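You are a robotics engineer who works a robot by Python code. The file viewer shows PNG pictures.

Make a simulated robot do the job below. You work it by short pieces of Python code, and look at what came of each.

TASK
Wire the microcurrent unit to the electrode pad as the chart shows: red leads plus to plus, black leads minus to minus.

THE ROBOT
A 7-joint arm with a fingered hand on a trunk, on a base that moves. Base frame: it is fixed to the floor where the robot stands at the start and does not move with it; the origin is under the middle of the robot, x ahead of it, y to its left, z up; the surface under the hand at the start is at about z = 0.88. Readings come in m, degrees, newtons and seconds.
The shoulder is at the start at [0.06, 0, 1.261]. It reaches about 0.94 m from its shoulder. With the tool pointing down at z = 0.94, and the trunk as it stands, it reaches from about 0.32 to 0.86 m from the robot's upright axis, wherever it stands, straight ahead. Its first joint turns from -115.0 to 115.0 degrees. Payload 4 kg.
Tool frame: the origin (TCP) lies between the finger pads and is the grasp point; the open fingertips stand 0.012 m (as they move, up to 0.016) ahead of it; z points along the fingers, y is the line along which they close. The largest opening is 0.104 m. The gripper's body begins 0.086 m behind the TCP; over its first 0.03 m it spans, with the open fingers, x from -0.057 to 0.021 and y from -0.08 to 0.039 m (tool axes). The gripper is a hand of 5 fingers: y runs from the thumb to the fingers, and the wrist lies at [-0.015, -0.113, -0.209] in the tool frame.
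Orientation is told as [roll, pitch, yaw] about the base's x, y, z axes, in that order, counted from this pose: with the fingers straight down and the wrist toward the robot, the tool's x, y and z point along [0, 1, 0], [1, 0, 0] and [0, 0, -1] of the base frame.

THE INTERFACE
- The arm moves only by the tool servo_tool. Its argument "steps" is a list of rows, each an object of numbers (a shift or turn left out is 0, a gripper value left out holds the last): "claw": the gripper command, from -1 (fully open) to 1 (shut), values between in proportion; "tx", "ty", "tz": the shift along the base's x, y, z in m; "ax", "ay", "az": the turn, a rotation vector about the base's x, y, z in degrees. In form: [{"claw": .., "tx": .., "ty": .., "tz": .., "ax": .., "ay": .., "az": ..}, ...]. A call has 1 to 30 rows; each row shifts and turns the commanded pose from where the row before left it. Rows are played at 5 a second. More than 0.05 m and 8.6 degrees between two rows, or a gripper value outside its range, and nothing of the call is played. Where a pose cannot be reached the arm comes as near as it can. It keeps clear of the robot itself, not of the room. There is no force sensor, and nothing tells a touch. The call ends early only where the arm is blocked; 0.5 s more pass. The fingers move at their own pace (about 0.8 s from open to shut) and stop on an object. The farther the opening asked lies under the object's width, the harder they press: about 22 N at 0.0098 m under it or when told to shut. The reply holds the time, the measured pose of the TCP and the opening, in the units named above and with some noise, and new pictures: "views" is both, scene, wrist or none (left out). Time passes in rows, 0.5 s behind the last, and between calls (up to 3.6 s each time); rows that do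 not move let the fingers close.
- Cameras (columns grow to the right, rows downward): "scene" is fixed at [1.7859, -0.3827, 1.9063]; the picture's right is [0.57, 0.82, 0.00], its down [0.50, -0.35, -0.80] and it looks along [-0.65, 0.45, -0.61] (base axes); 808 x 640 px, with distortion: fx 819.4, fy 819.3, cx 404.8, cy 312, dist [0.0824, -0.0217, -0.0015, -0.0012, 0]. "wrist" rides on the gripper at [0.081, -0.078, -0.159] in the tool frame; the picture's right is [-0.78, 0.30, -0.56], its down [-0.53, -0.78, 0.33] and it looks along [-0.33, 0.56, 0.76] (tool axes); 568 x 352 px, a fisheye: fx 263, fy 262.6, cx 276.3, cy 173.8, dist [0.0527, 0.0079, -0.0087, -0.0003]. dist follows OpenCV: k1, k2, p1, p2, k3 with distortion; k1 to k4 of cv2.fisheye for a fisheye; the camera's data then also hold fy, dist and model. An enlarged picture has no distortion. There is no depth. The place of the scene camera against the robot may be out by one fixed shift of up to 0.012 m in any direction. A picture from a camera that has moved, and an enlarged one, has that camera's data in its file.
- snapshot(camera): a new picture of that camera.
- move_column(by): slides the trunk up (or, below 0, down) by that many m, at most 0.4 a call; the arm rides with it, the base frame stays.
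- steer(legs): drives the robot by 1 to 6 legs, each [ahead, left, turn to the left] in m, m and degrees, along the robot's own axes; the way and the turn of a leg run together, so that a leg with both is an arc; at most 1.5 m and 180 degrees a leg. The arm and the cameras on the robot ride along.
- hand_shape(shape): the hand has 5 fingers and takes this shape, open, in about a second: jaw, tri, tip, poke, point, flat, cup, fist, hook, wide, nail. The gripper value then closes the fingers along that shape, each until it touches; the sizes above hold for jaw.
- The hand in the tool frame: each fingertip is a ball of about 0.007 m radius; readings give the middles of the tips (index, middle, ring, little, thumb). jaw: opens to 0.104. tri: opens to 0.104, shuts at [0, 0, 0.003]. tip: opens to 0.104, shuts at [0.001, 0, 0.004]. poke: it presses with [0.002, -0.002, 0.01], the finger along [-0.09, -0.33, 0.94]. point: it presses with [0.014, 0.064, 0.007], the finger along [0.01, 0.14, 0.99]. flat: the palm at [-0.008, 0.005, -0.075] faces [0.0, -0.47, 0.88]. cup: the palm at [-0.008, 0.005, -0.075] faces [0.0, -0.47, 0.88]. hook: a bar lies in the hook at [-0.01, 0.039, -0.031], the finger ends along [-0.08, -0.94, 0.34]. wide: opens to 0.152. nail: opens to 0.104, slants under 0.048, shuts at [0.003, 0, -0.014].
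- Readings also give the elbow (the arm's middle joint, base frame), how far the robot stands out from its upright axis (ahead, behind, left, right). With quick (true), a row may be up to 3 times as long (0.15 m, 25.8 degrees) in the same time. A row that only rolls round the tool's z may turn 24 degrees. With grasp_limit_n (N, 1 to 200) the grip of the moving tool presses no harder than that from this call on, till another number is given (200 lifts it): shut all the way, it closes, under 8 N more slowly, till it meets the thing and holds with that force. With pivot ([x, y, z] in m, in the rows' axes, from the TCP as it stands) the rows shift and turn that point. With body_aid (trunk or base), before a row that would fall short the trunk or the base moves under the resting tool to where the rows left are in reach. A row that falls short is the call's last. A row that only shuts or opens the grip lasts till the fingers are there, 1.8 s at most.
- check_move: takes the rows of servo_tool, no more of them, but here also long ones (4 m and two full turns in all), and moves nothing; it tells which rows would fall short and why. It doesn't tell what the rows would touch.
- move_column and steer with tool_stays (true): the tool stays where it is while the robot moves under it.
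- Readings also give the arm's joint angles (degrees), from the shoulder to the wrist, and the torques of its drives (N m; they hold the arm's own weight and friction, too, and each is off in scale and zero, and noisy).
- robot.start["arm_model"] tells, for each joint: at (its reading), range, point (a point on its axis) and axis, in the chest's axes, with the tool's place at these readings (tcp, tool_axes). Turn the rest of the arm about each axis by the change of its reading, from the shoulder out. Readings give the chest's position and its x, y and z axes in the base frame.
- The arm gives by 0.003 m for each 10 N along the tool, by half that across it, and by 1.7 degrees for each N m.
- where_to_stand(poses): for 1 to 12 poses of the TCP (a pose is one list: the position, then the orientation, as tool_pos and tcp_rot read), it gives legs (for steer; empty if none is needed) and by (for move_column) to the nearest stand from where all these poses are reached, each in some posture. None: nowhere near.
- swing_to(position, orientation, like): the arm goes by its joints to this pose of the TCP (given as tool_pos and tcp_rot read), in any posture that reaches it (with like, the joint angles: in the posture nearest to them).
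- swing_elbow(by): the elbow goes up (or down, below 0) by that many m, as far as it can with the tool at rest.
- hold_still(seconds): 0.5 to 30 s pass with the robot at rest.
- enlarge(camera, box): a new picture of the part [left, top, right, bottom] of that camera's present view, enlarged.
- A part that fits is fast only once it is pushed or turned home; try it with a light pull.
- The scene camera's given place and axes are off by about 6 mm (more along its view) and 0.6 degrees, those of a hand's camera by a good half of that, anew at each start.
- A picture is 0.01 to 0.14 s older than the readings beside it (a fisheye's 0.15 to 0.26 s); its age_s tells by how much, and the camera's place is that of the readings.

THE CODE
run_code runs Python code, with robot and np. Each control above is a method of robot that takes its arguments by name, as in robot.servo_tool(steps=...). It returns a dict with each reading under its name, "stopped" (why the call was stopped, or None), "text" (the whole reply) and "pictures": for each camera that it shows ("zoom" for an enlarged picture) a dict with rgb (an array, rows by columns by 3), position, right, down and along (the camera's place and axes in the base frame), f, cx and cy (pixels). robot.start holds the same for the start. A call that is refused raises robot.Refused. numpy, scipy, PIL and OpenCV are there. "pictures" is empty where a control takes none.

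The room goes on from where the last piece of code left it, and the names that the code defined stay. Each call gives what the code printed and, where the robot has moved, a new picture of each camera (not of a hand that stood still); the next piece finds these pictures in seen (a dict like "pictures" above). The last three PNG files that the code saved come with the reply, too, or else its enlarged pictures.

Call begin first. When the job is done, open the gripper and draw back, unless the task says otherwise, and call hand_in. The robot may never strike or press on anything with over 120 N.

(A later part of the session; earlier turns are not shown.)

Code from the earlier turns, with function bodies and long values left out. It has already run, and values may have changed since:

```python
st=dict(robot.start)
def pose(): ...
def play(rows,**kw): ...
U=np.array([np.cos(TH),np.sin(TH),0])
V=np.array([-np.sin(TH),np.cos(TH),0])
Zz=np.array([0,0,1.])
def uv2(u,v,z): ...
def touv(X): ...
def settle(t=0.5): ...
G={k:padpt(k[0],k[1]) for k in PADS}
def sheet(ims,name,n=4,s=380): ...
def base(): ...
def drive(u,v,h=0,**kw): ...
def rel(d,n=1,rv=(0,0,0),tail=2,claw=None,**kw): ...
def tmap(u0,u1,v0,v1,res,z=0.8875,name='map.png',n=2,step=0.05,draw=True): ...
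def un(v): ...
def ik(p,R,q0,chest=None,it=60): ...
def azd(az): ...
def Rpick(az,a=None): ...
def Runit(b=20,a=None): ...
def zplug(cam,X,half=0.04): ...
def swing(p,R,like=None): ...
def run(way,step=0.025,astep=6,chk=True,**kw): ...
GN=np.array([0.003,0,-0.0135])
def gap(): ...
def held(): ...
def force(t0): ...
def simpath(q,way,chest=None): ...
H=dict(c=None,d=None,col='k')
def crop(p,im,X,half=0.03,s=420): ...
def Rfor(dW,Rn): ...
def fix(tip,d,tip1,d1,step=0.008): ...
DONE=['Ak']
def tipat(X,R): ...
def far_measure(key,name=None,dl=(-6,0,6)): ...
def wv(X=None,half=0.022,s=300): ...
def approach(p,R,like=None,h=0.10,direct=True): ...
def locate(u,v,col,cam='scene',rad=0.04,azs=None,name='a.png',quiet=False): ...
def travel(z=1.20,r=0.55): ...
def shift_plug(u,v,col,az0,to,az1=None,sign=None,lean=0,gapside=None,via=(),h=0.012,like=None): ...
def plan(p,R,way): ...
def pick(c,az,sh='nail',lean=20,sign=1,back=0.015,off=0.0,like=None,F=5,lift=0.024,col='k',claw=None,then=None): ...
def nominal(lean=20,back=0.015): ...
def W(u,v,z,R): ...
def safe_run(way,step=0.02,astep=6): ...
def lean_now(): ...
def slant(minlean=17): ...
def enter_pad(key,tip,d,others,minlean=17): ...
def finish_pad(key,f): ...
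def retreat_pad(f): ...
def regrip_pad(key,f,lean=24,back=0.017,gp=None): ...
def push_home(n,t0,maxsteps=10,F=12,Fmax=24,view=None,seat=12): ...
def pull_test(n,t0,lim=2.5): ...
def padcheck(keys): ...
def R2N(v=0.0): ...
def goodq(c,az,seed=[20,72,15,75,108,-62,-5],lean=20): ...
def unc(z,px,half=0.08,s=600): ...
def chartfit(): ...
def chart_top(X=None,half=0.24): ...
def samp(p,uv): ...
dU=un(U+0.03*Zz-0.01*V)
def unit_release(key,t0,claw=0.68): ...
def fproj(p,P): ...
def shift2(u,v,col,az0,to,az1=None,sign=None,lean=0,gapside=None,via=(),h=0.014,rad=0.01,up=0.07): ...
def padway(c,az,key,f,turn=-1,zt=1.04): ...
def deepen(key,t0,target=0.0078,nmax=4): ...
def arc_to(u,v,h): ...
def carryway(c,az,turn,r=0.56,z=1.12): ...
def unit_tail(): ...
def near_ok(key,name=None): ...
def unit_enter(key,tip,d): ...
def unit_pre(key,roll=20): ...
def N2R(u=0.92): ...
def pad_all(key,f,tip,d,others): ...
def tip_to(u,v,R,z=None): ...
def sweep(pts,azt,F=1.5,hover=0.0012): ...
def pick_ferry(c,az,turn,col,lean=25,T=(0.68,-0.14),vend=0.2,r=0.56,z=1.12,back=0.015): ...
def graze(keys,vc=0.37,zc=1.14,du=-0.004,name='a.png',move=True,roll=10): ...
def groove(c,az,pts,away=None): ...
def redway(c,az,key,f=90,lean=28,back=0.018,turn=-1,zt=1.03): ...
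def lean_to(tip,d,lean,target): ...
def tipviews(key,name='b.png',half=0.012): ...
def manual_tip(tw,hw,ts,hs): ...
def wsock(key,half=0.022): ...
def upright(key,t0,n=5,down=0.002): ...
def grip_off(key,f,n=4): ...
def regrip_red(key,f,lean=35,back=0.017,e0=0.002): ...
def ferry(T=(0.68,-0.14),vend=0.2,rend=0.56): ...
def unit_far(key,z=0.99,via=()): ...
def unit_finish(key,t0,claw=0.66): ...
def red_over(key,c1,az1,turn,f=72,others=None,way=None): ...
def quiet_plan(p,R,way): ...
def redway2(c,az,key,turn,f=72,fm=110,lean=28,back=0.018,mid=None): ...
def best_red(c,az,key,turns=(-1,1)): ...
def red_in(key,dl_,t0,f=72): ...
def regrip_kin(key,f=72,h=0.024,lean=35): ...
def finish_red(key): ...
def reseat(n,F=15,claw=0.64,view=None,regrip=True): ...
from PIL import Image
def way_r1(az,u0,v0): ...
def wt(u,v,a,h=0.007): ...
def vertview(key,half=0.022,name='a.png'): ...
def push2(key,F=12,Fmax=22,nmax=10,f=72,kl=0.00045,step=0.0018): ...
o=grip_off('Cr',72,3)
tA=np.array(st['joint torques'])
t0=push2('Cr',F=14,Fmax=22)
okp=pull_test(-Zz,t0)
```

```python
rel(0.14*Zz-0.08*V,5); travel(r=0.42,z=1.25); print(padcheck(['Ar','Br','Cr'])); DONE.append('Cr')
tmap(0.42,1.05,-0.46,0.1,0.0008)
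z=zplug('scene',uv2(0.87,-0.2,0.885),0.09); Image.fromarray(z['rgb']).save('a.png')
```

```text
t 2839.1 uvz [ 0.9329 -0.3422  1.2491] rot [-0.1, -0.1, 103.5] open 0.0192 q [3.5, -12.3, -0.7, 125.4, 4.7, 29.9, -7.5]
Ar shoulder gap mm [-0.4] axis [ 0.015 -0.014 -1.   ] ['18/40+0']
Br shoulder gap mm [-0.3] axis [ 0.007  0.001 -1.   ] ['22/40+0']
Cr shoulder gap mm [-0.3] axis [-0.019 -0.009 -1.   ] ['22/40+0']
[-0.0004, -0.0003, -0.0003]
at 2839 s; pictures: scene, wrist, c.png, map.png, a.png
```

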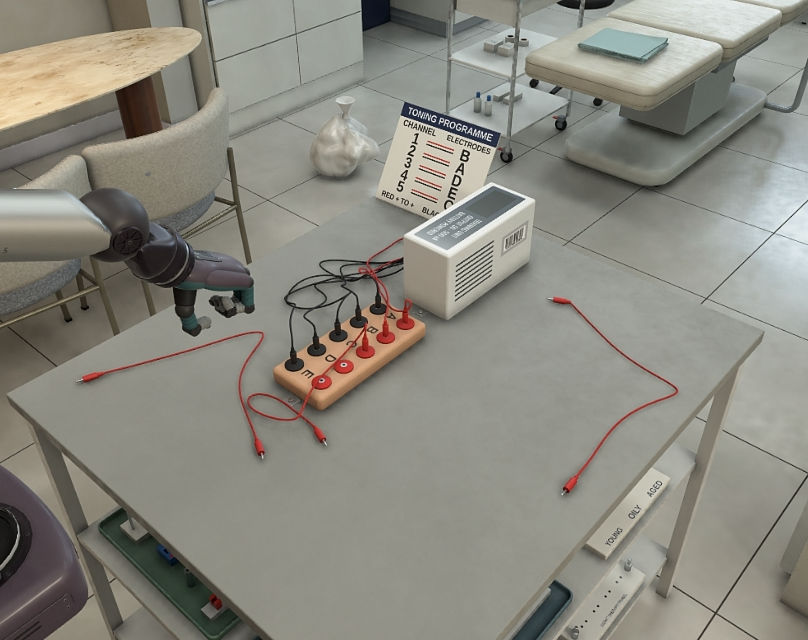

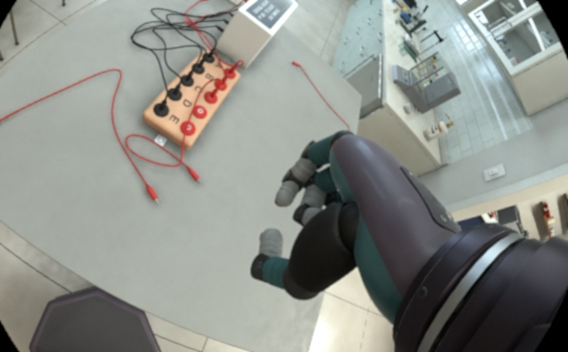

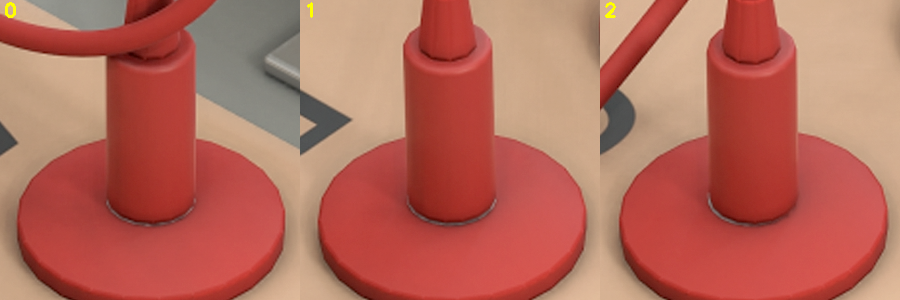

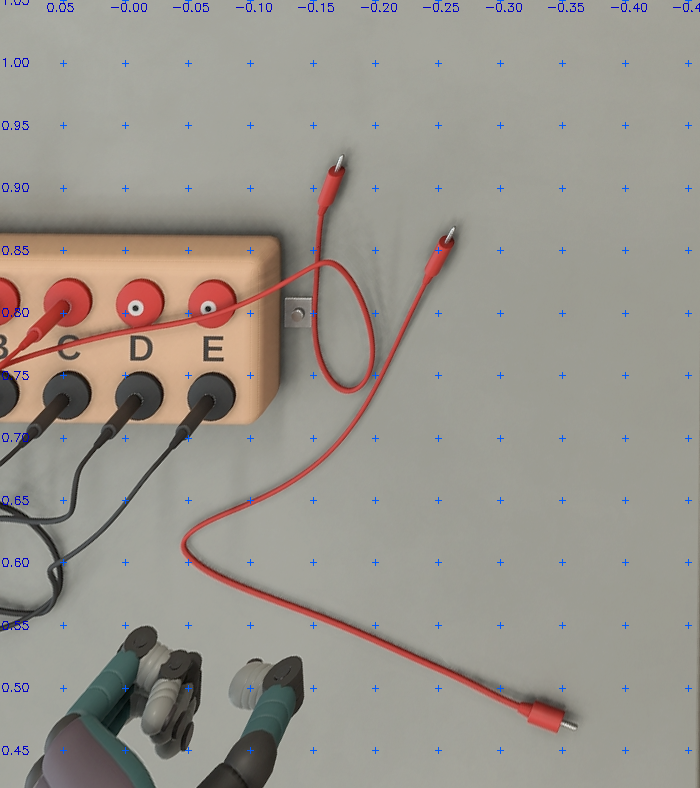

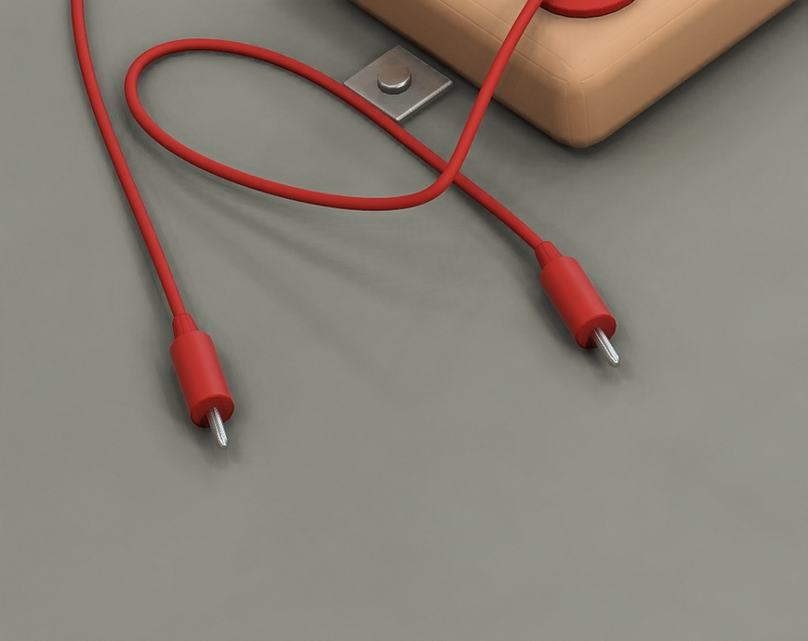

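```python
ok=shift2(0.901,-0.166,'r',-17,(1.03,-0.20),az1=75,sign=-1,via=[(0.94,-0.185,0.915),(0.99,-0.205,0.93),(1.02,-0.21,0.92)],h=0.014); print(ok)
travel(r=0.42,z=1.25)
tmap(0.62,1.2,-0.46,0.1,0.0008)
```

```text
scene plug mid [ 0.9016 -0.1645] az -20.6 score 1.30 err 0.05
plan 25 [-12.  61.  -6.  98.  49. -17. -20.] [ 50.  78.  46.  76. -13.  46. -98.] 48 0.0 1.32
plan 24 [-25.  64. -22.  98.  18. -10.  22.] [ 53.  80.  50.  76. -20.  47. -93.] 48 0.0 1.29
t 2842.1 uvz [ 0.9008 -0.1637  1.1805] rot [-0.1, 0.3, 82.9] open 0.0192 q [-50.6, 35.3, -59.3, 99.7, 31.5, 27.9, 2.8]
t 2843.8 uvz [ 0.9031 -0.166   0.9902] rot [0.0, -0.2, 82.8] open 0.0192 q [-28.5, 48.0, -27.4, 104.4, 40.9, -1.0, -5.3]
t 2847.9 uvz [ 0.9235 -0.1723  0.937 ] rot [0.0, -0.3, 82.8] open 0.0185 q [-16.7, 53.0, -15.2, 104.1, 35.8, -10.8, -5.6]
scene plug mid [ 0.9013 -0.1643] az -20.3 score 1.00 err 0.03
wrist plug mid [ 0.9015 -0.1648] az -20.3 score 1.28 err 0.04
t 2849.4 uvz [ 0.9014 -0.1636  0.9037] rot [0.2, 0.2, 83.4] open 0.0185 q [-18.9, 58.6, -15.0, 100.0, 37.7, -11.4, -4.4]
touch [(0.8937, np.float64(0.2)), (0.8936, np.float64(-1.3)), (0.8925, np.float64(1.1)), (0.8931, np.float64(2.3)), (0.893, np.float64(10.0))]
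gap 0.0228 0.0224 open 0.0048
t 2864.6 uvz [ 1.0312 -0.1995  0.9071] rot [-0.2, -0.2, 178.5] open 0.0046 q [59.3, 87.9, 64.6, 77.1, -40.9, 52.5, -81.4]
True
t 2874.9 uvz [ 0.9336 -0.3411  1.2495] rot [0.1, 0.2, 103.6] open 0.0196 q [7.0, -12.7, 2.2, 124.3, 6.6, 31.8, -9.2]
at 2875 s; pictures: scene, wrist, w.png, map.png
```

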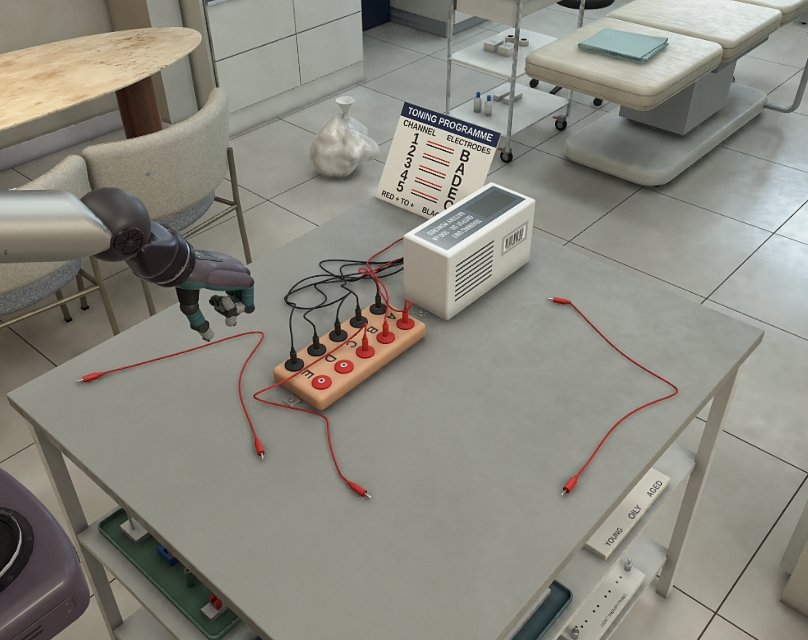

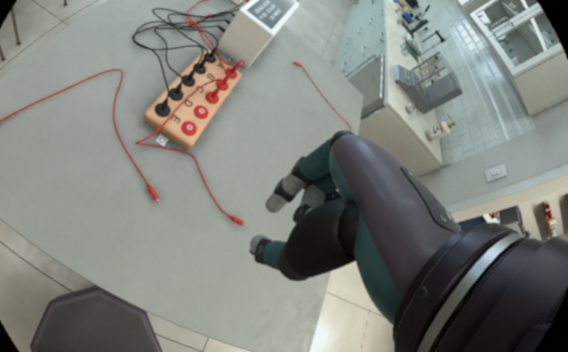

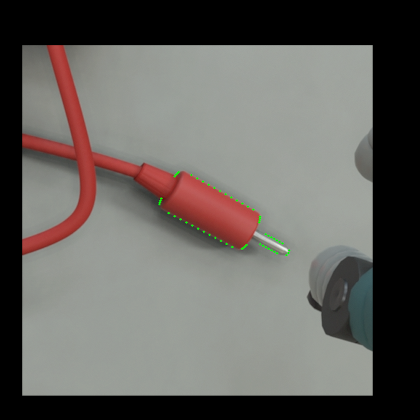

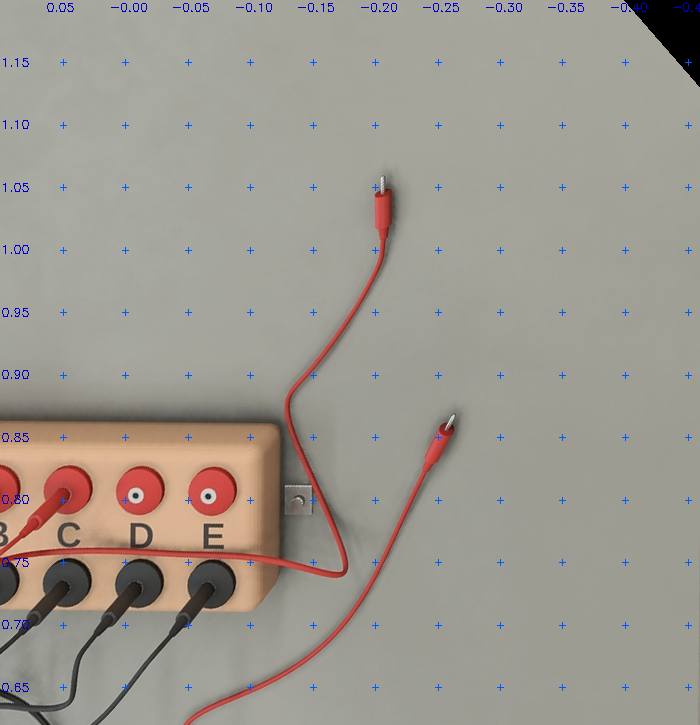

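```python
c,az,sc=locate(1.032,-0.206,'r','scene',0.012,azs=0+np.arange(-20,21,4))
drive(1.04,-0.765,90)
nominal()
for tn in (1,-1):
    way=carryway(c,az,tn,0.66,1.30); Rk=Rpick(az,25)
    print(tn); plan(c-0.015*azd(az)-Rk@GN,Rk,way+unit_tail())
```

```text
scene plug mid [ 1.033  -0.2059] az 0.4 score 1.30 err 0.11
base [ 1.034 -0.767 90.4  ] out [0.465, 0.276, 0.276, 0.276]
1
plan 8 [ -30.   99.  -65.   43. -130. -101.   -1.] [ -64.   95.  -73.   70. -129.  -56.  -72.] 12 0.0 1.21
plan 8 [   5.   91.   41.   43.  127. -102.   35.] [-16.  72.  23.  70. 109. -66. -12.] 10 0.0 1.28
-1
plan -12 [  -0.   87.   24.   43.  -37.   97. -149.] [-57.  81. -50.  70.  18.  47. 125.] 0 0.013 1.3
plan -627 [ -30.   99.  -65.   43. -130. -101.   -1.] [ -60.  113. -105.   70.  -96.  -75.  172.] 0 0.607 1.11
at 2877 s; pictures: scene, wrist, a.png
```

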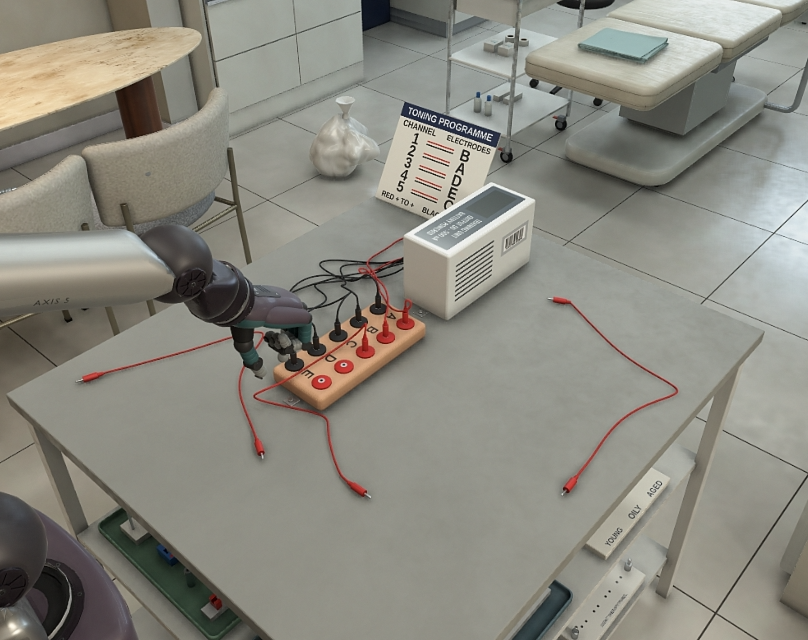

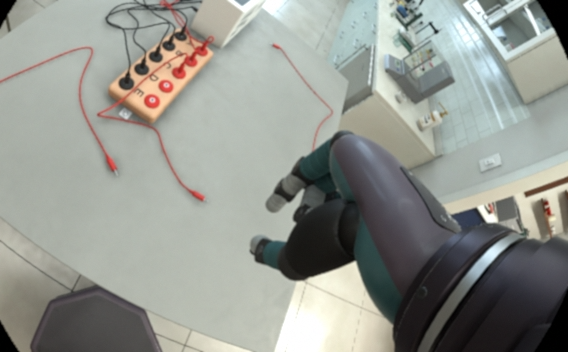

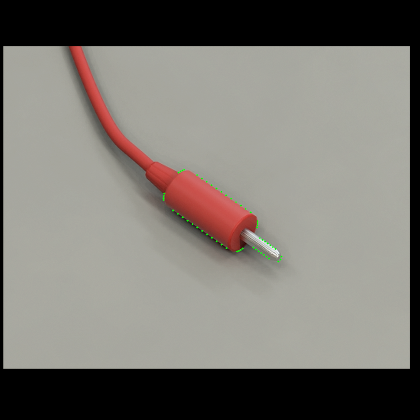

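```python
_approach=approach
def approach(p,R,like=None,h=0.10,direct=True):
    if isinstance(like,str): return run([(p+h*Zz,R)],step=0.03)
    return _approach(p,R,like,h,direct)
way=carryway(c,az,1,0.68,1.31); Rk=Rpick(az,25)
q,e,P=ik(c-0.015*azd(az)-Rk@GN,Rk,np.array([5,91,41,43,127,-102,35.]),it=60); print(q.round(),e)
u0,v0=touv(c)[:2]
w1=W(u0,v0-0.03,1.13,Rpick(az+50,20))
print(simpath(q,[(c-0.015*azd(az)-Rk@GN+0.07*Zz,Rk)])); q1=simpath(q,[(c-0.015*azd(az)-Rk@GN+0.07*Zz,Rk),w1]); print(q1)
swing(w1[0],w1[1],like=q1[0])
```

```text
[   5.   91.   41.   43.  127. -102.   36.] 2.592424048286456e-16
(array([   7.,   82.,   40.,   50.,  132., -104.,   36.]), 11, np.float64(0.0), np.float64(1.27))
(array([  8.,  43.,  34.,  89., 127., -90.,  -2.]), 11, np.float64(0.0), np.float64(1.27))
t 2880.8 uvz [ 1.0482 -0.2324  1.1172] rot [19.9, -0.2, -25.7] open 0.02 q [7.5, 42.8, 32.8, 89.4, 127.6, -89.3, -2.1]
at 2881 s; pictures: scene, wrist
```

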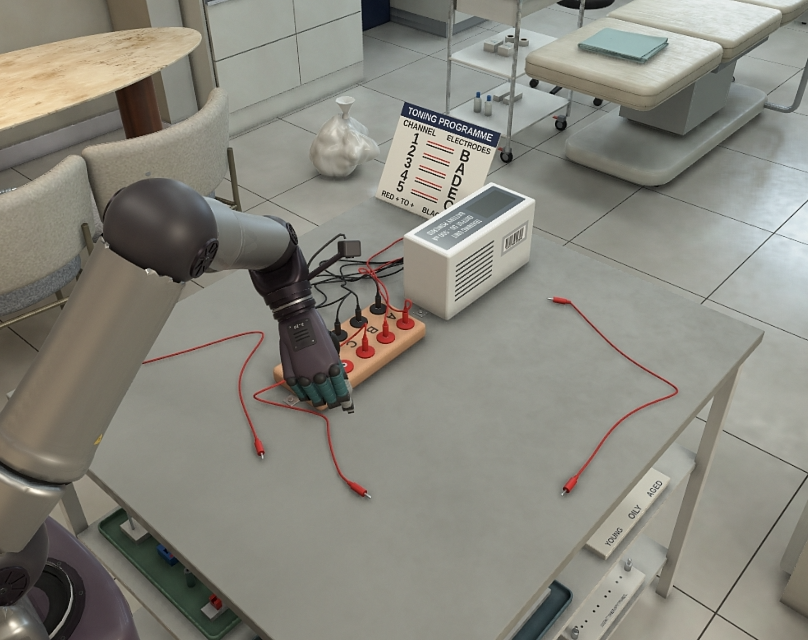

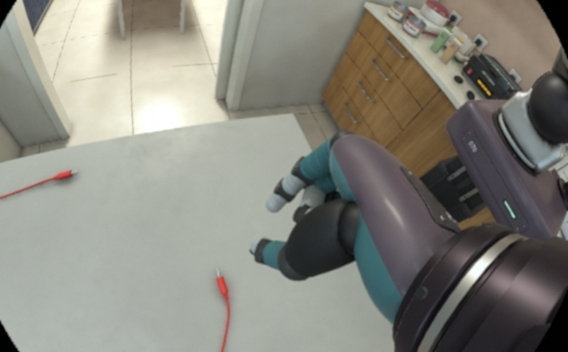

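```python
ok=pick(c,az,like='here',col='r',lean=25,back=0.015); print(ok)
if ok:
    u0,v0=touv(c-0.015*azd(az))[:2]
    way=[W(u0,v0-0.01,0.96,Rpick(az+5,20)),W(1.01,-0.25,1.11,Rpick(45,20)),W(0.99,-0.20,1.25,Rpick(80,20)),W(1.03,-0.09,1.31,Rpick(90,20))]
    print(simpath(np.array(st['joint angles']),way+unit_tail()))
    ok=safe_run(way); print(ok,gap())
```

```text
t 2883.3 uvz [ 1.035  -0.2081  0.9722] rot [25.2, 0.2, -76.2] open 0.02 q [1.7, 73.8, 25.2, 54.0, 145.9, -100.6, 32.0]
t 2887.7 uvz [ 1.0056 -0.2052  0.9185] rot [25.2, 0.2, -76.1] open 0.022 q [-1.9, 81.6, 25.4, 47.4, 145.4, -99.3, 33.5]
scene plug mid [ 1.0329 -0.206 ] az 0.4 score 1.30 err 0.10
wrist plug mid [ 1.033  -0.2077] az 0.5 score 1.30 err 0.04
t 2889.6 uvz [ 1.036  -0.2067  0.889 ] rot [25.0, -0.2, -76.1] open 0.022 q [0.4, 84.7, 24.6, 46.3, 143.6, -97.1, 31.2]
touch [(0.8766, np.float64(0.6)), (0.8736, np.float64(1.0)), (0.8747, np.float64(1.8)), (0.8745, np.float64(4.8))]
gap 0.023 0.0222 open 0.0066
True
(array([-16.,  71.,  23.,  71., 109., -66., -11.]), 16, np.float64(0.0), np.float64(1.3))
t 2904.5 uvz [ 1.0297 -0.09    1.2962] rot [19.8, -0.2, 13.3] open 0.0054 q [9.7, 39.3, 41.0, 63.8, 113.9, -88.0, -53.8]
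True 0.020700000000000003
at 2905 s; pictures: scene, wrist, w.png
```

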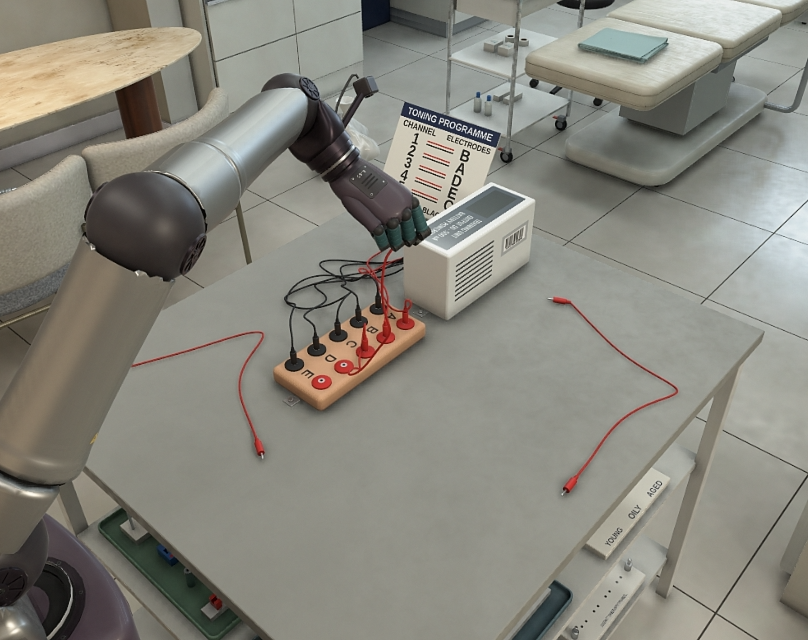

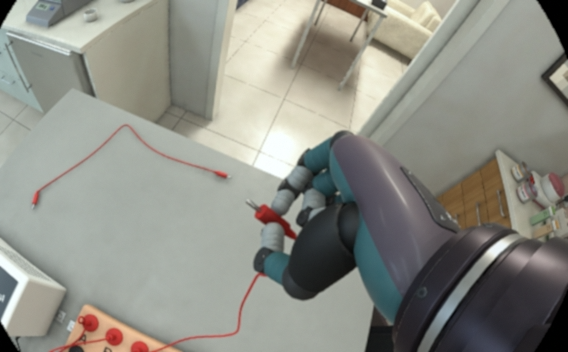

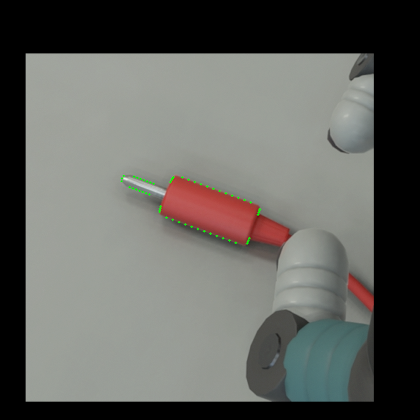

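```python
p,R=pose(); X=p+R@H['g']
sheet([crop(*(lambda z:(z,z['rgb']))(zplug(cam,X,0.05)),X,0.035,450) for cam in ('wrist','scene')],'a.png',n=2,s=450); print(gap(), st['fingertips'])
```

```text
0.020700000000000003 [[0.0028, 0.0082, -0.013], [-0.0089, -0.0042, -0.0547], [-0.0258, -0.0055, -0.0611], [-0.0364, -0.0071, -0.0665], [0.0031, -0.0125, -0.0151]]
at 2906 s; pictures: a.png
```

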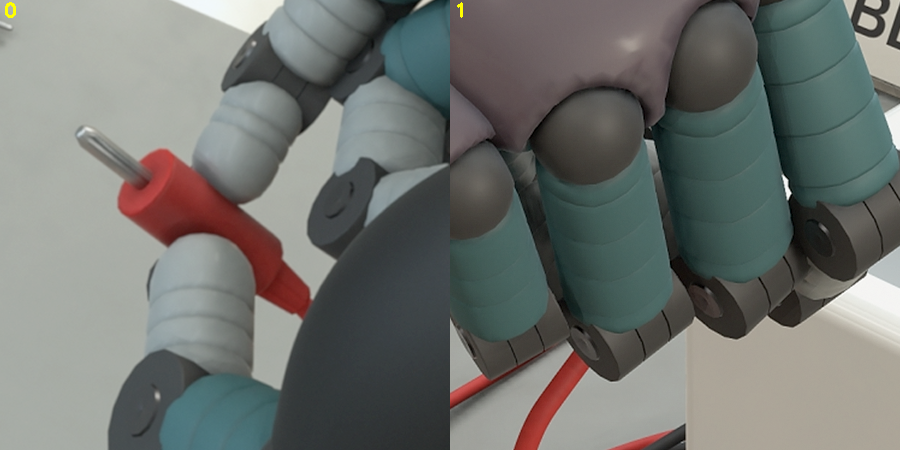

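```python
way=[W(1.12,-0.12,1.22,Rpick(85,20)),W(1.17,-0.13,1.08,Rpick(75,22)),W(1.17,-0.12,0.97,Rpick(68,25)),W(1.17,-0.11,0.915,Rpick(65,25))]
print(simpath(np.array(st['joint angles']),way+[W(1.17,-0.11,0.886,Rpick(65,25))]))
ok=safe_run(way); print(ok,gap())
p,R=pose(); X=p+R@H['g']
sheet([crop(*(lambda z:(z,z['rgb']))(zplug(cam,X,0.05)),X,0.035,450) for cam in ('wrist','scene')],'a.png',n=2,s=450)
```

```text
(array([ 10.,  78.,  18.,  66., 103., -63.,  -7.]), 34, np.float64(0.0), np.float64(1.32))
t 2913.0 uvz [ 1.1739 -0.1087  0.9045] rot [24.7, 0.1, -11.6] open 0.0052 q [13.1, 74.0, 23.4, 69.7, 99.8, -66.3, -8.2]
True 0.020700000000000003
at 2913 s; pictures: scene, wrist, a.png
```

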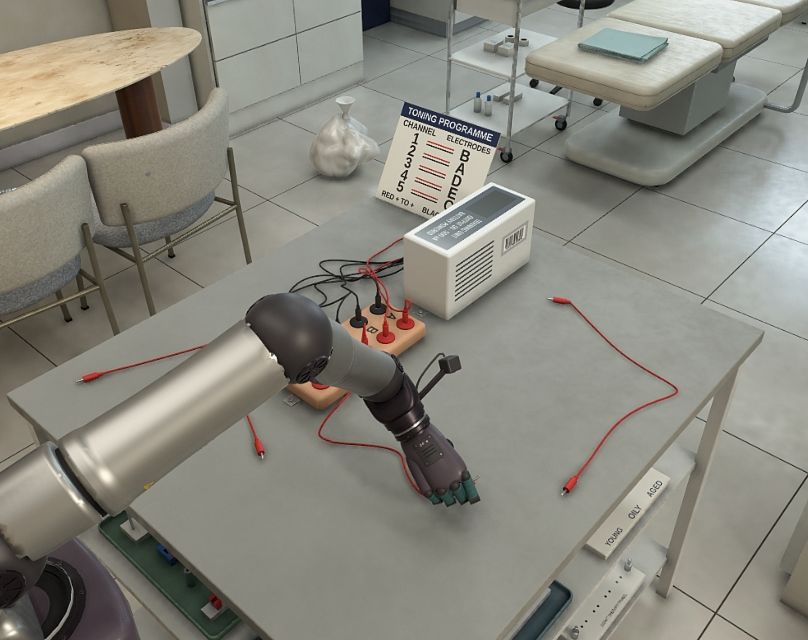

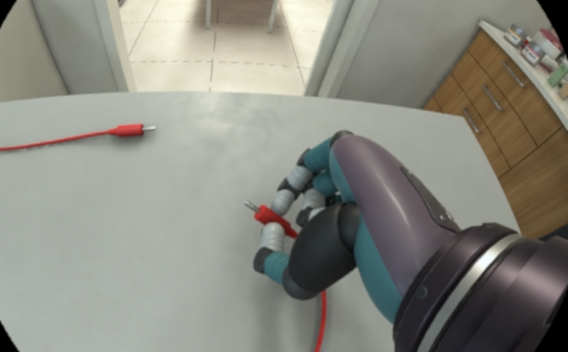

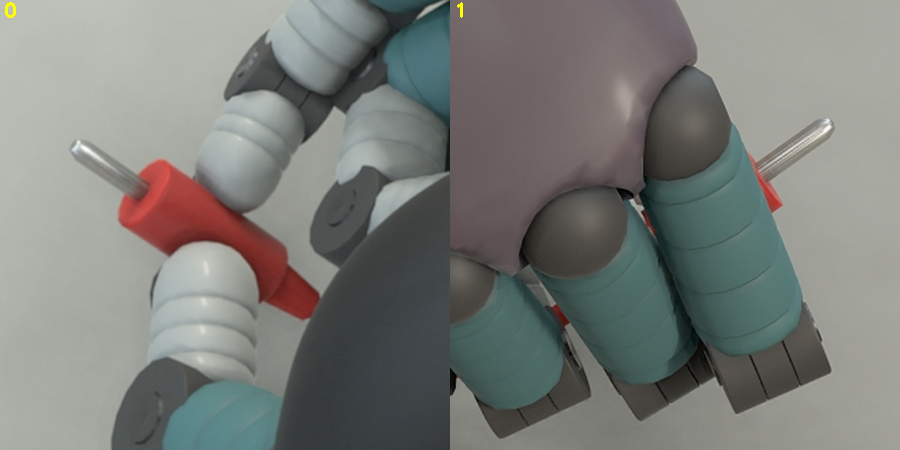

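```python
rel(-0.016*Zz,4,tail=1); t0=np.array(st['joint torques'])
for i in range(7):
    rel(-0.002*Zz,1,tail=1); f=force(t0)[2]; print(st['tool_pos'][2],round(f,1),gap())
    if f>3.5: break
play([{'claw':0.58},{},{}]); rel(0.04*Zz-0.02*azd(65),4); settle()
c,az,sc=locate(1.17,-0.11,'r','wrist',0.025)
```

```text
0.8847 -1.0 0.022600000000000002
0.8824 -0.5 0.022600000000000002
0.882 -0.1 0.021
0.8792 -0.1 0.021
0.8784 0.9 0.021
0.8764 2.6 0.021
0.8762 5.0 0.0208
wrist plug mid [ 1.1782 -0.1077] az 30.2 score 1.26 err 0.10
at 2922 s; pictures: scene, wrist, a.png
```

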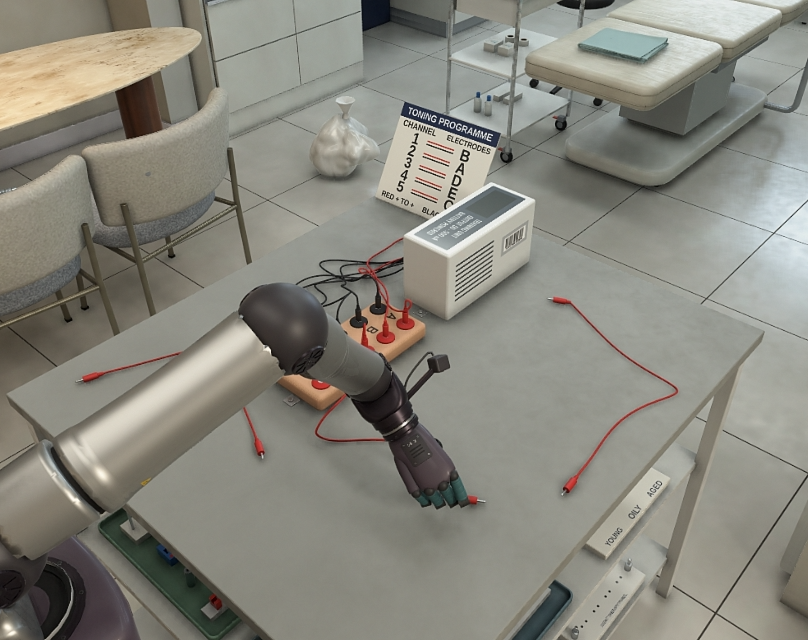

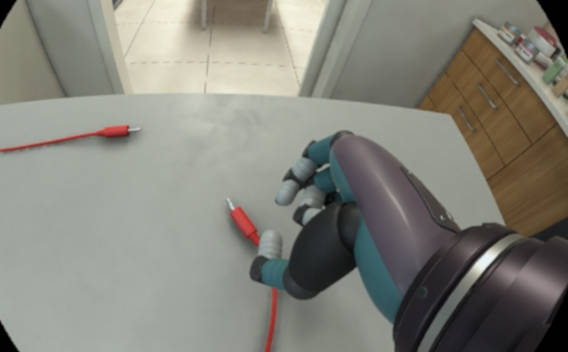

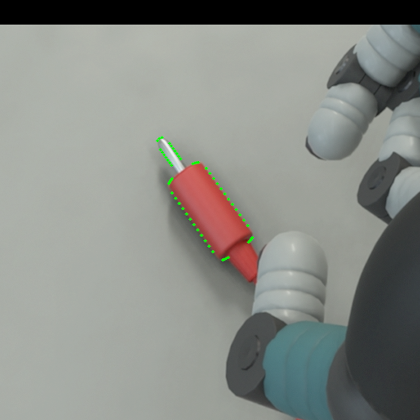

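```python
ok=pick(c,az,like='here',col='r',lean=25,back=0.017); print(ok)
ims=[wv()]
if ok:
    u0,v0=touv(c-0.017*azd(az))[:2]
    for w in [W(u0-0.01,v0,0.96,Rpick(az+5,22)),W(1.11,-0.12,1.08,Rpick(60,20)),W(1.05,-0.12,1.20,Rpick(85,20)),W(1.02,-0.09,1.29,Rpick(90,20))]:
        ok=safe_run([w],step=0.015); ims.append(wv()); print(gap())
        if not ok: break
sheet(ims,'a.png',n=3,s=300)
```

```text
t 2924.2 uvz [ 1.1765 -0.1085  0.974 ] rot [25.0, 0.0, -46.0] open 0.0218 q [10.0, 78.0, 27.5, 44.8, 118.4, -94.0, -3.5]
t 2926.0 uvz [ 1.1555 -0.1224  0.918 ] rot [25.0, 0.0, -46.0] open 0.0218 q [8.4, 83.0, 27.5, 45.5, 117.8, -90.9, 1.4]
scene plug mid [ 1.1775 -0.1065] az 30.6 score 1.30 err 0.11
wrist plug mid [ 1.1774 -0.1088] az 30.2 score 1.30 err 0.04
t 2927.5 uvz [ 1.1755 -0.1066  0.8874] rot [25.5, 0.0, -46.7] open 0.0218 q [7.7, 89.8, 26.7, 35.0, 116.6, -90.9, -2.7]
touch [(0.8765, np.float64(0.3)), (0.8762, np.float64(0.6)), (0.8754, np.float64(1.2)), (0.8754, np.float64(5.0))]
gap 0.0226 0.0232 open 0.0073
True
t 2936.4 uvz [ 1.1666 -0.1117  0.9476] rot [21.7, 0.3, -41.2] open 0.0073 q [10.3, 78.5, 27.6, 47.3, 118.3, -90.3, -6.7]
0.0232
t 2939.8 uvz [ 1.1147 -0.1173  1.0673] rot [20.0, -0.1, -16.4] open 0.0073 q [11.9, 57.9, 32.6, 70.1, 112.9, -85.0, -18.5]
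0.0232
t 2942.5 uvz [ 1.0507 -0.1199  1.1853] rot [20.0, -0.2, 8.5] open 0.0073 q [13.9, 41.7, 40.5, 79.9, 110.8, -80.4, -37.0]
0.0232
t 2944.9 uvz [ 1.0206 -0.0862  1.2766] rot [20.0, 0.1, 13.6] open 0.0073 q [10.0, 41.0, 42.9, 65.0, 112.1, -87.5, -51.3]
0.0232
at 2945 s; pictures: scene, wrist, w.png, a.png
```

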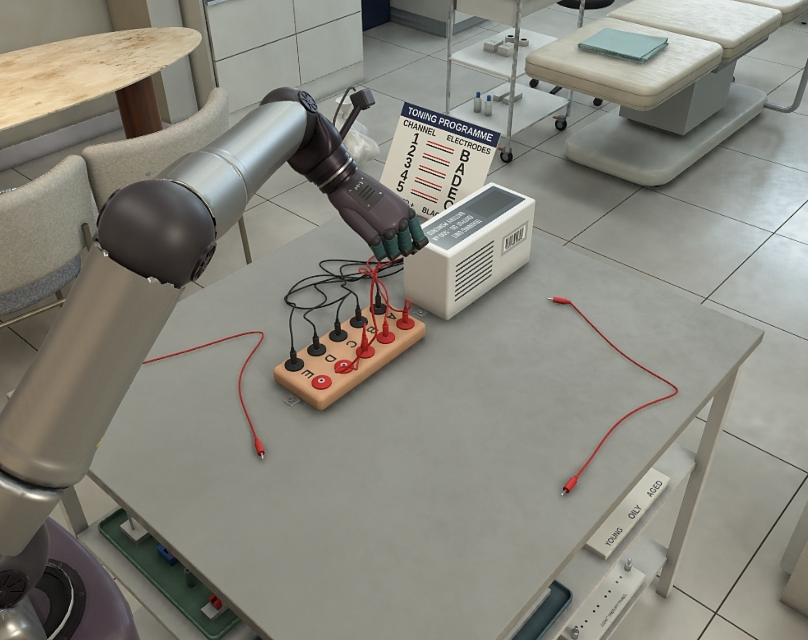

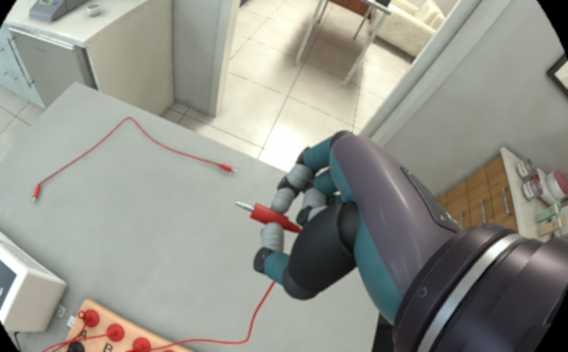

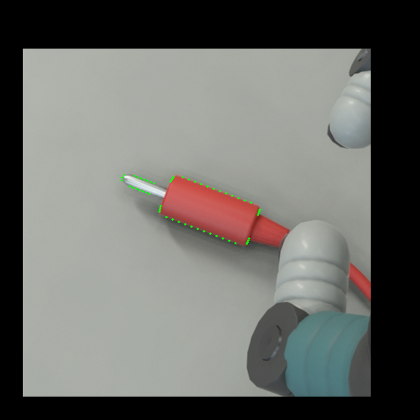

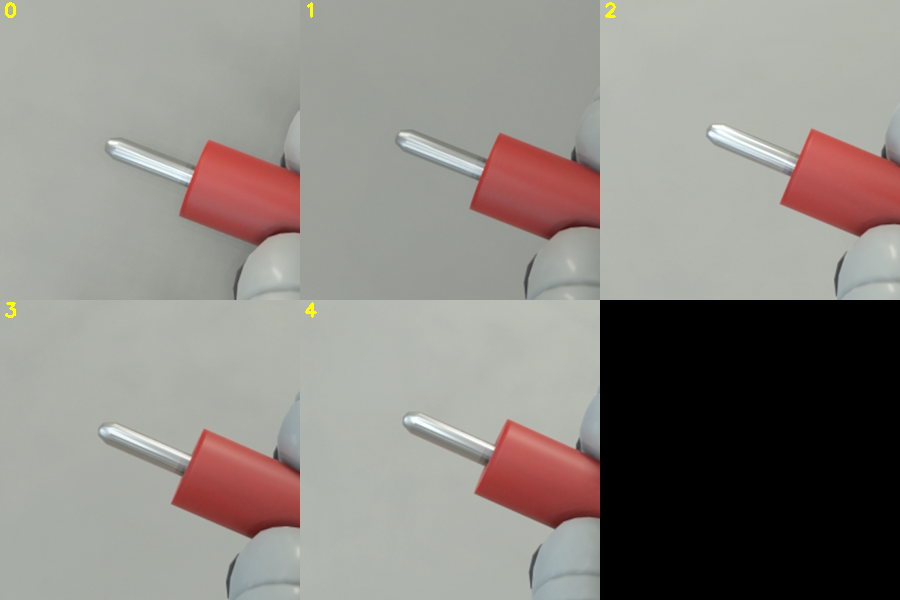

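```python
bu,bv,h=base()
ok=safe_run([W(bu-0.01,bv+0.715,1.305,Rpick(90,20))],step=0.015)
ok=ok and ferry(T=(0.74,-0.06),vend=0.22,rend=0.61); print(ok,gap())
Image.fromarray(np.array(wv())).save('a.png')
```

```text
t 2946.7 uvz [ 1.027  -0.0501  1.2922] rot [20.0, 0.1, 13.6] open 0.0073 q [6.6, 46.2, 41.6, 52.6, 110.1, -90.0, -57.7]
[ 0.78 -0.8  92.4 ] [ 0.74 -0.08  1.29] 0.0232 None
[ 0.51 -0.8  74.1 ] [ 0.7  -0.11  1.29] 0.0232 None
[ 0.26 -0.8  57.2 ] [ 0.64 -0.2   1.29] 0.0232 None
[ 0.09 -0.65 42.4 ] [ 0.62 -0.16  1.29] 0.0232 None
[ 0.05 -0.42 27.5 ] [ 0.68 -0.08  1.29] 0.0232 None
[ 0.07 -0.12  4.8 ] [ 0.68 -0.06  1.29] 0.0232 None
[0.09 0.23 0.1 ] [0.7  0.24 1.29] 0.0224 None
True 0.0224
at 2965 s; pictures: scene, wrist, a.png
```

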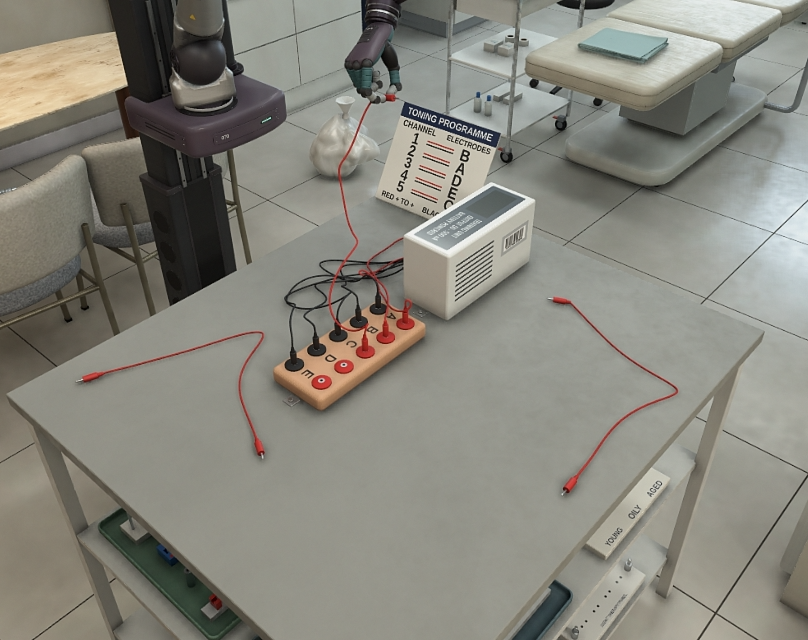

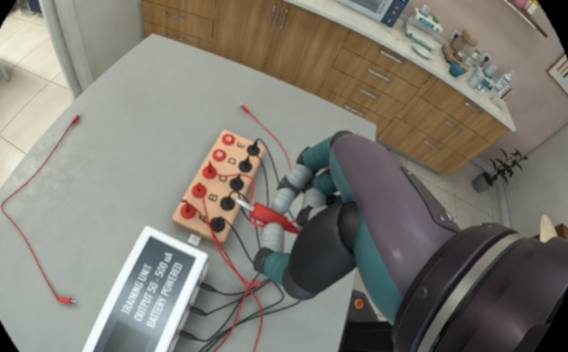

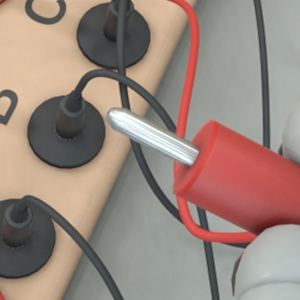

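```python
ok=unit_far('5r',via=[(0.66,0.33,1.22),(0.61,0.34,1.10)]); print(ok,gap())
```

```text
t 2972.0 uvz [0.5849 0.3234 0.9818] rot [20.2, 19.8, -76.6] open 0.0057 q [8.3, 45.5, 35.3, 115.6, 100.2, -47.3, 5.0]
front [ 22.   -2.8 -11.3] lean -3.7 side 0.3 back 18.8 off [ 0.2 -1.3  3.4] skew 0.8 ['29/31+7', '29/29+4'] gap 0.0219
   pnp 5r 4r 3r rot [-0.02  0.    0.02] shift [-1.  -0.4 -0.2] res 0.05
   dist 183.2 skew 0.2 front [ 22.   -2.8 -11.3]
[0.6134 0.3175 1.005 ] [ 0.9143 -0.1435  0.3788]
True 0.0219
at 2972 s; pictures: scene, wrist, c.png
```

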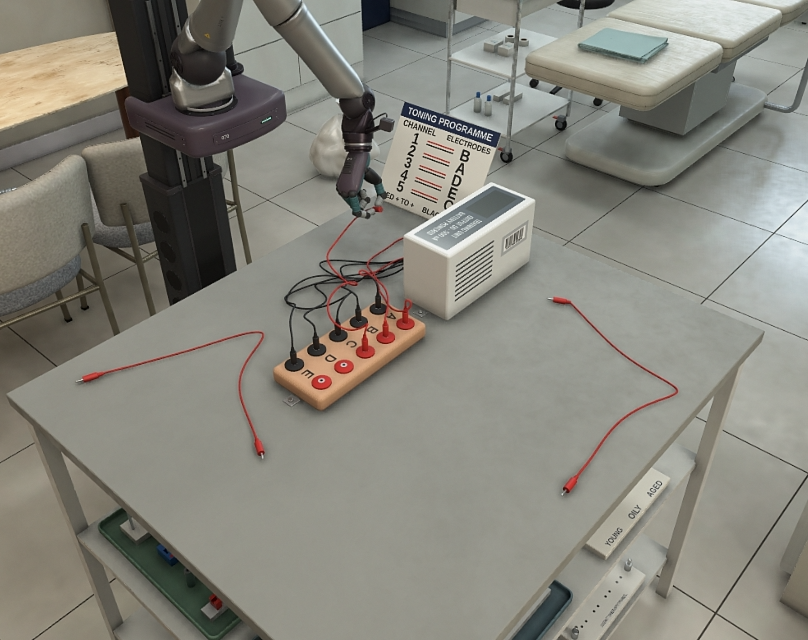

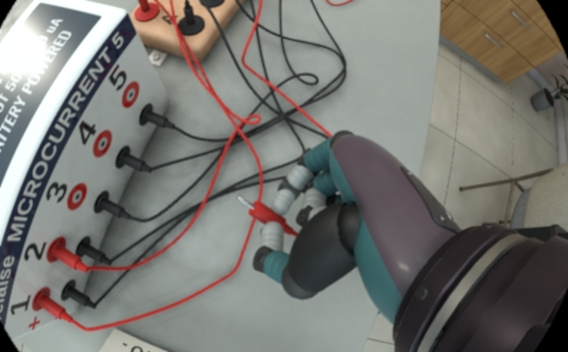

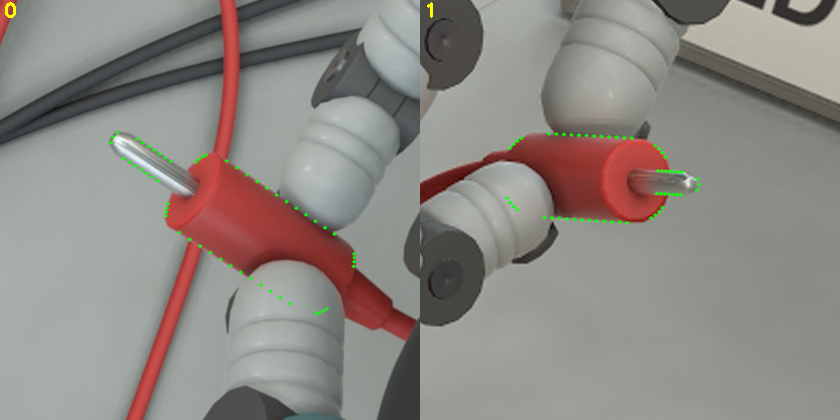

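```python
print(touv(dU))
```

```text
[ 0.9995 -0.01    0.03  ]
at 2972 s; pictures: none, as the robot has not moved
```

```python
dU0=dU.copy(); up_=np.cos(np.radians(10))*Zz-np.sin(np.radians(10))*V
dT=un(np.cos(np.radians(8))*U+np.sin(np.radians(8))*up_)
R1=Rfor(dT,Runit(10,5)); g=G['5r']; Rm=Rfor(un(dT+0.15*Zz),Runit(15,12))
ok=safe_run([(tipat(g-0.105*U+0.035*Zz+0.01*V,Rm),Rm),(tipat(g-0.085*U+0.012*Zz,R1),R1)],step=0.015,astep=4)
tip,d=far_measure('5r','c.png',dl=(-8,-4,0,4,8)); print((touv(tip-g)*1000).round(1),touv(d))
```

```text
t 2975.8 uvz [0.6257 0.2651 0.9643] rot [4.3, 10.2, -76.1] open 0.0055 q [11.8, 54.2, 34.7, 98.2, 112.2, -61.5, -27.8]
front [ 22.6  -5.2 -11.2] lean -3.2 side -2.5 back 19.6 off [ 0.1 -2.8  3.4] skew 1.2 ['26/31+1', '30/31+7'] gap 0.0221
   pnp 5r 4r 3r rot [-0.   -0.    0.05] shift [-1.6 -0.5  0. ] res 0.02
   dist 182.5 skew 0.3 front [ 22.7  -5.4 -11.4]
[-86.    0.8  11.5] [0.9903 0.0272 0.1366]
at 2976 s; pictures: scene, wrist, c.png
```

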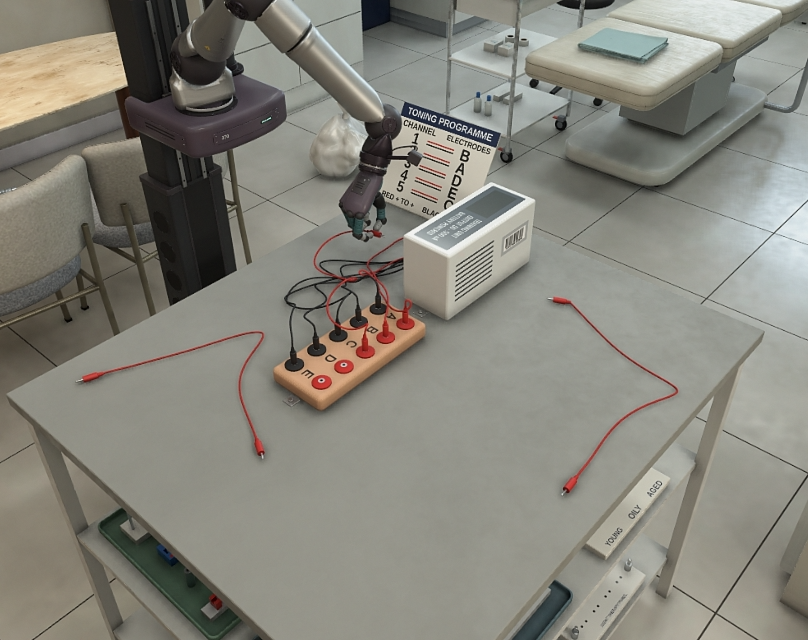

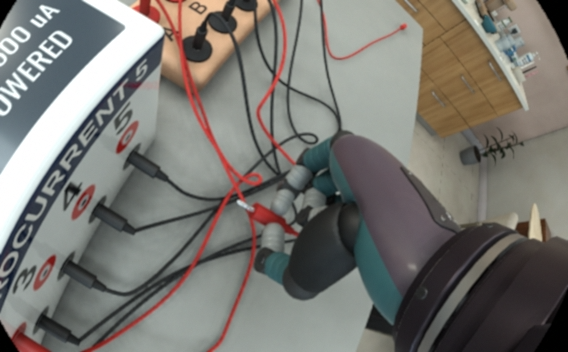

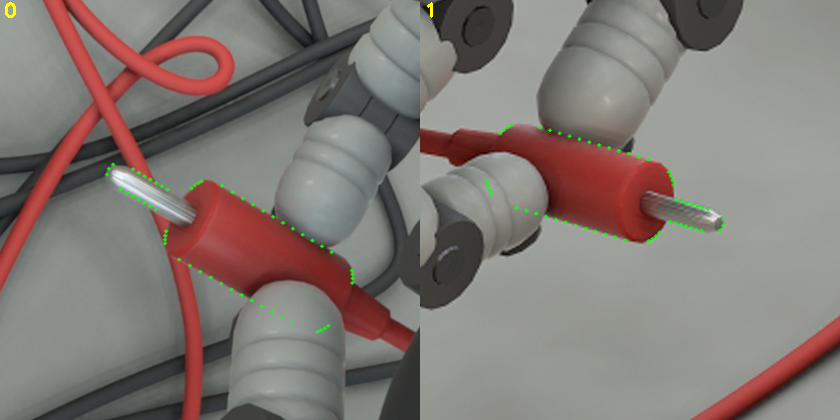

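```python
fix(tip,d,g-0.066*U,dT,step=0.006)
tip,d=far_measure('5r','c.png',dl=(-4,0,4)); print((touv(tip-g)*1000).round(1),touv(d))
rel(g-0.046*U-tip,4)
tip2,d2=far_measure('5r','b.png',dl=(-4,0,4)); print((touv(tip2-g)*1000).round(1),touv(d2))
```

```text
front [ 22.3  -4.5 -10.8] lean -4.2 side -2.0 back 19.2 off [ 0.2 -2.2  4.1] skew 1.3 ['26/31+1', '30/31+0'] gap 0.0221
   pnp 4r rot [-0.  0.  0.] shift [-2.1 -0.3 -0.2] res 0.00
   dist 181.6 skew 0.4 front [ 22.5  -4.6 -11.1]
[-65.6   0.7  -0.5] [ 0.9877 -0.0358  0.1523]
front [ 21.   -3.9 -11.5] lean -3.5 side -2.5 back 17.9 off [ 0.1 -1.5  3.2] skew 1.2 ['24/29+5', '25/30+7'] gap 0.0221
   pnp: no rings
   dist 182.1 skew 1.2 front [ 21.   -3.9 -11.5]
[-45.3   1.8   0.2] [ 0.9896 -0.0258  0.1416]
at 2978 s; pictures: scene, wrist, c.png, b.png
```

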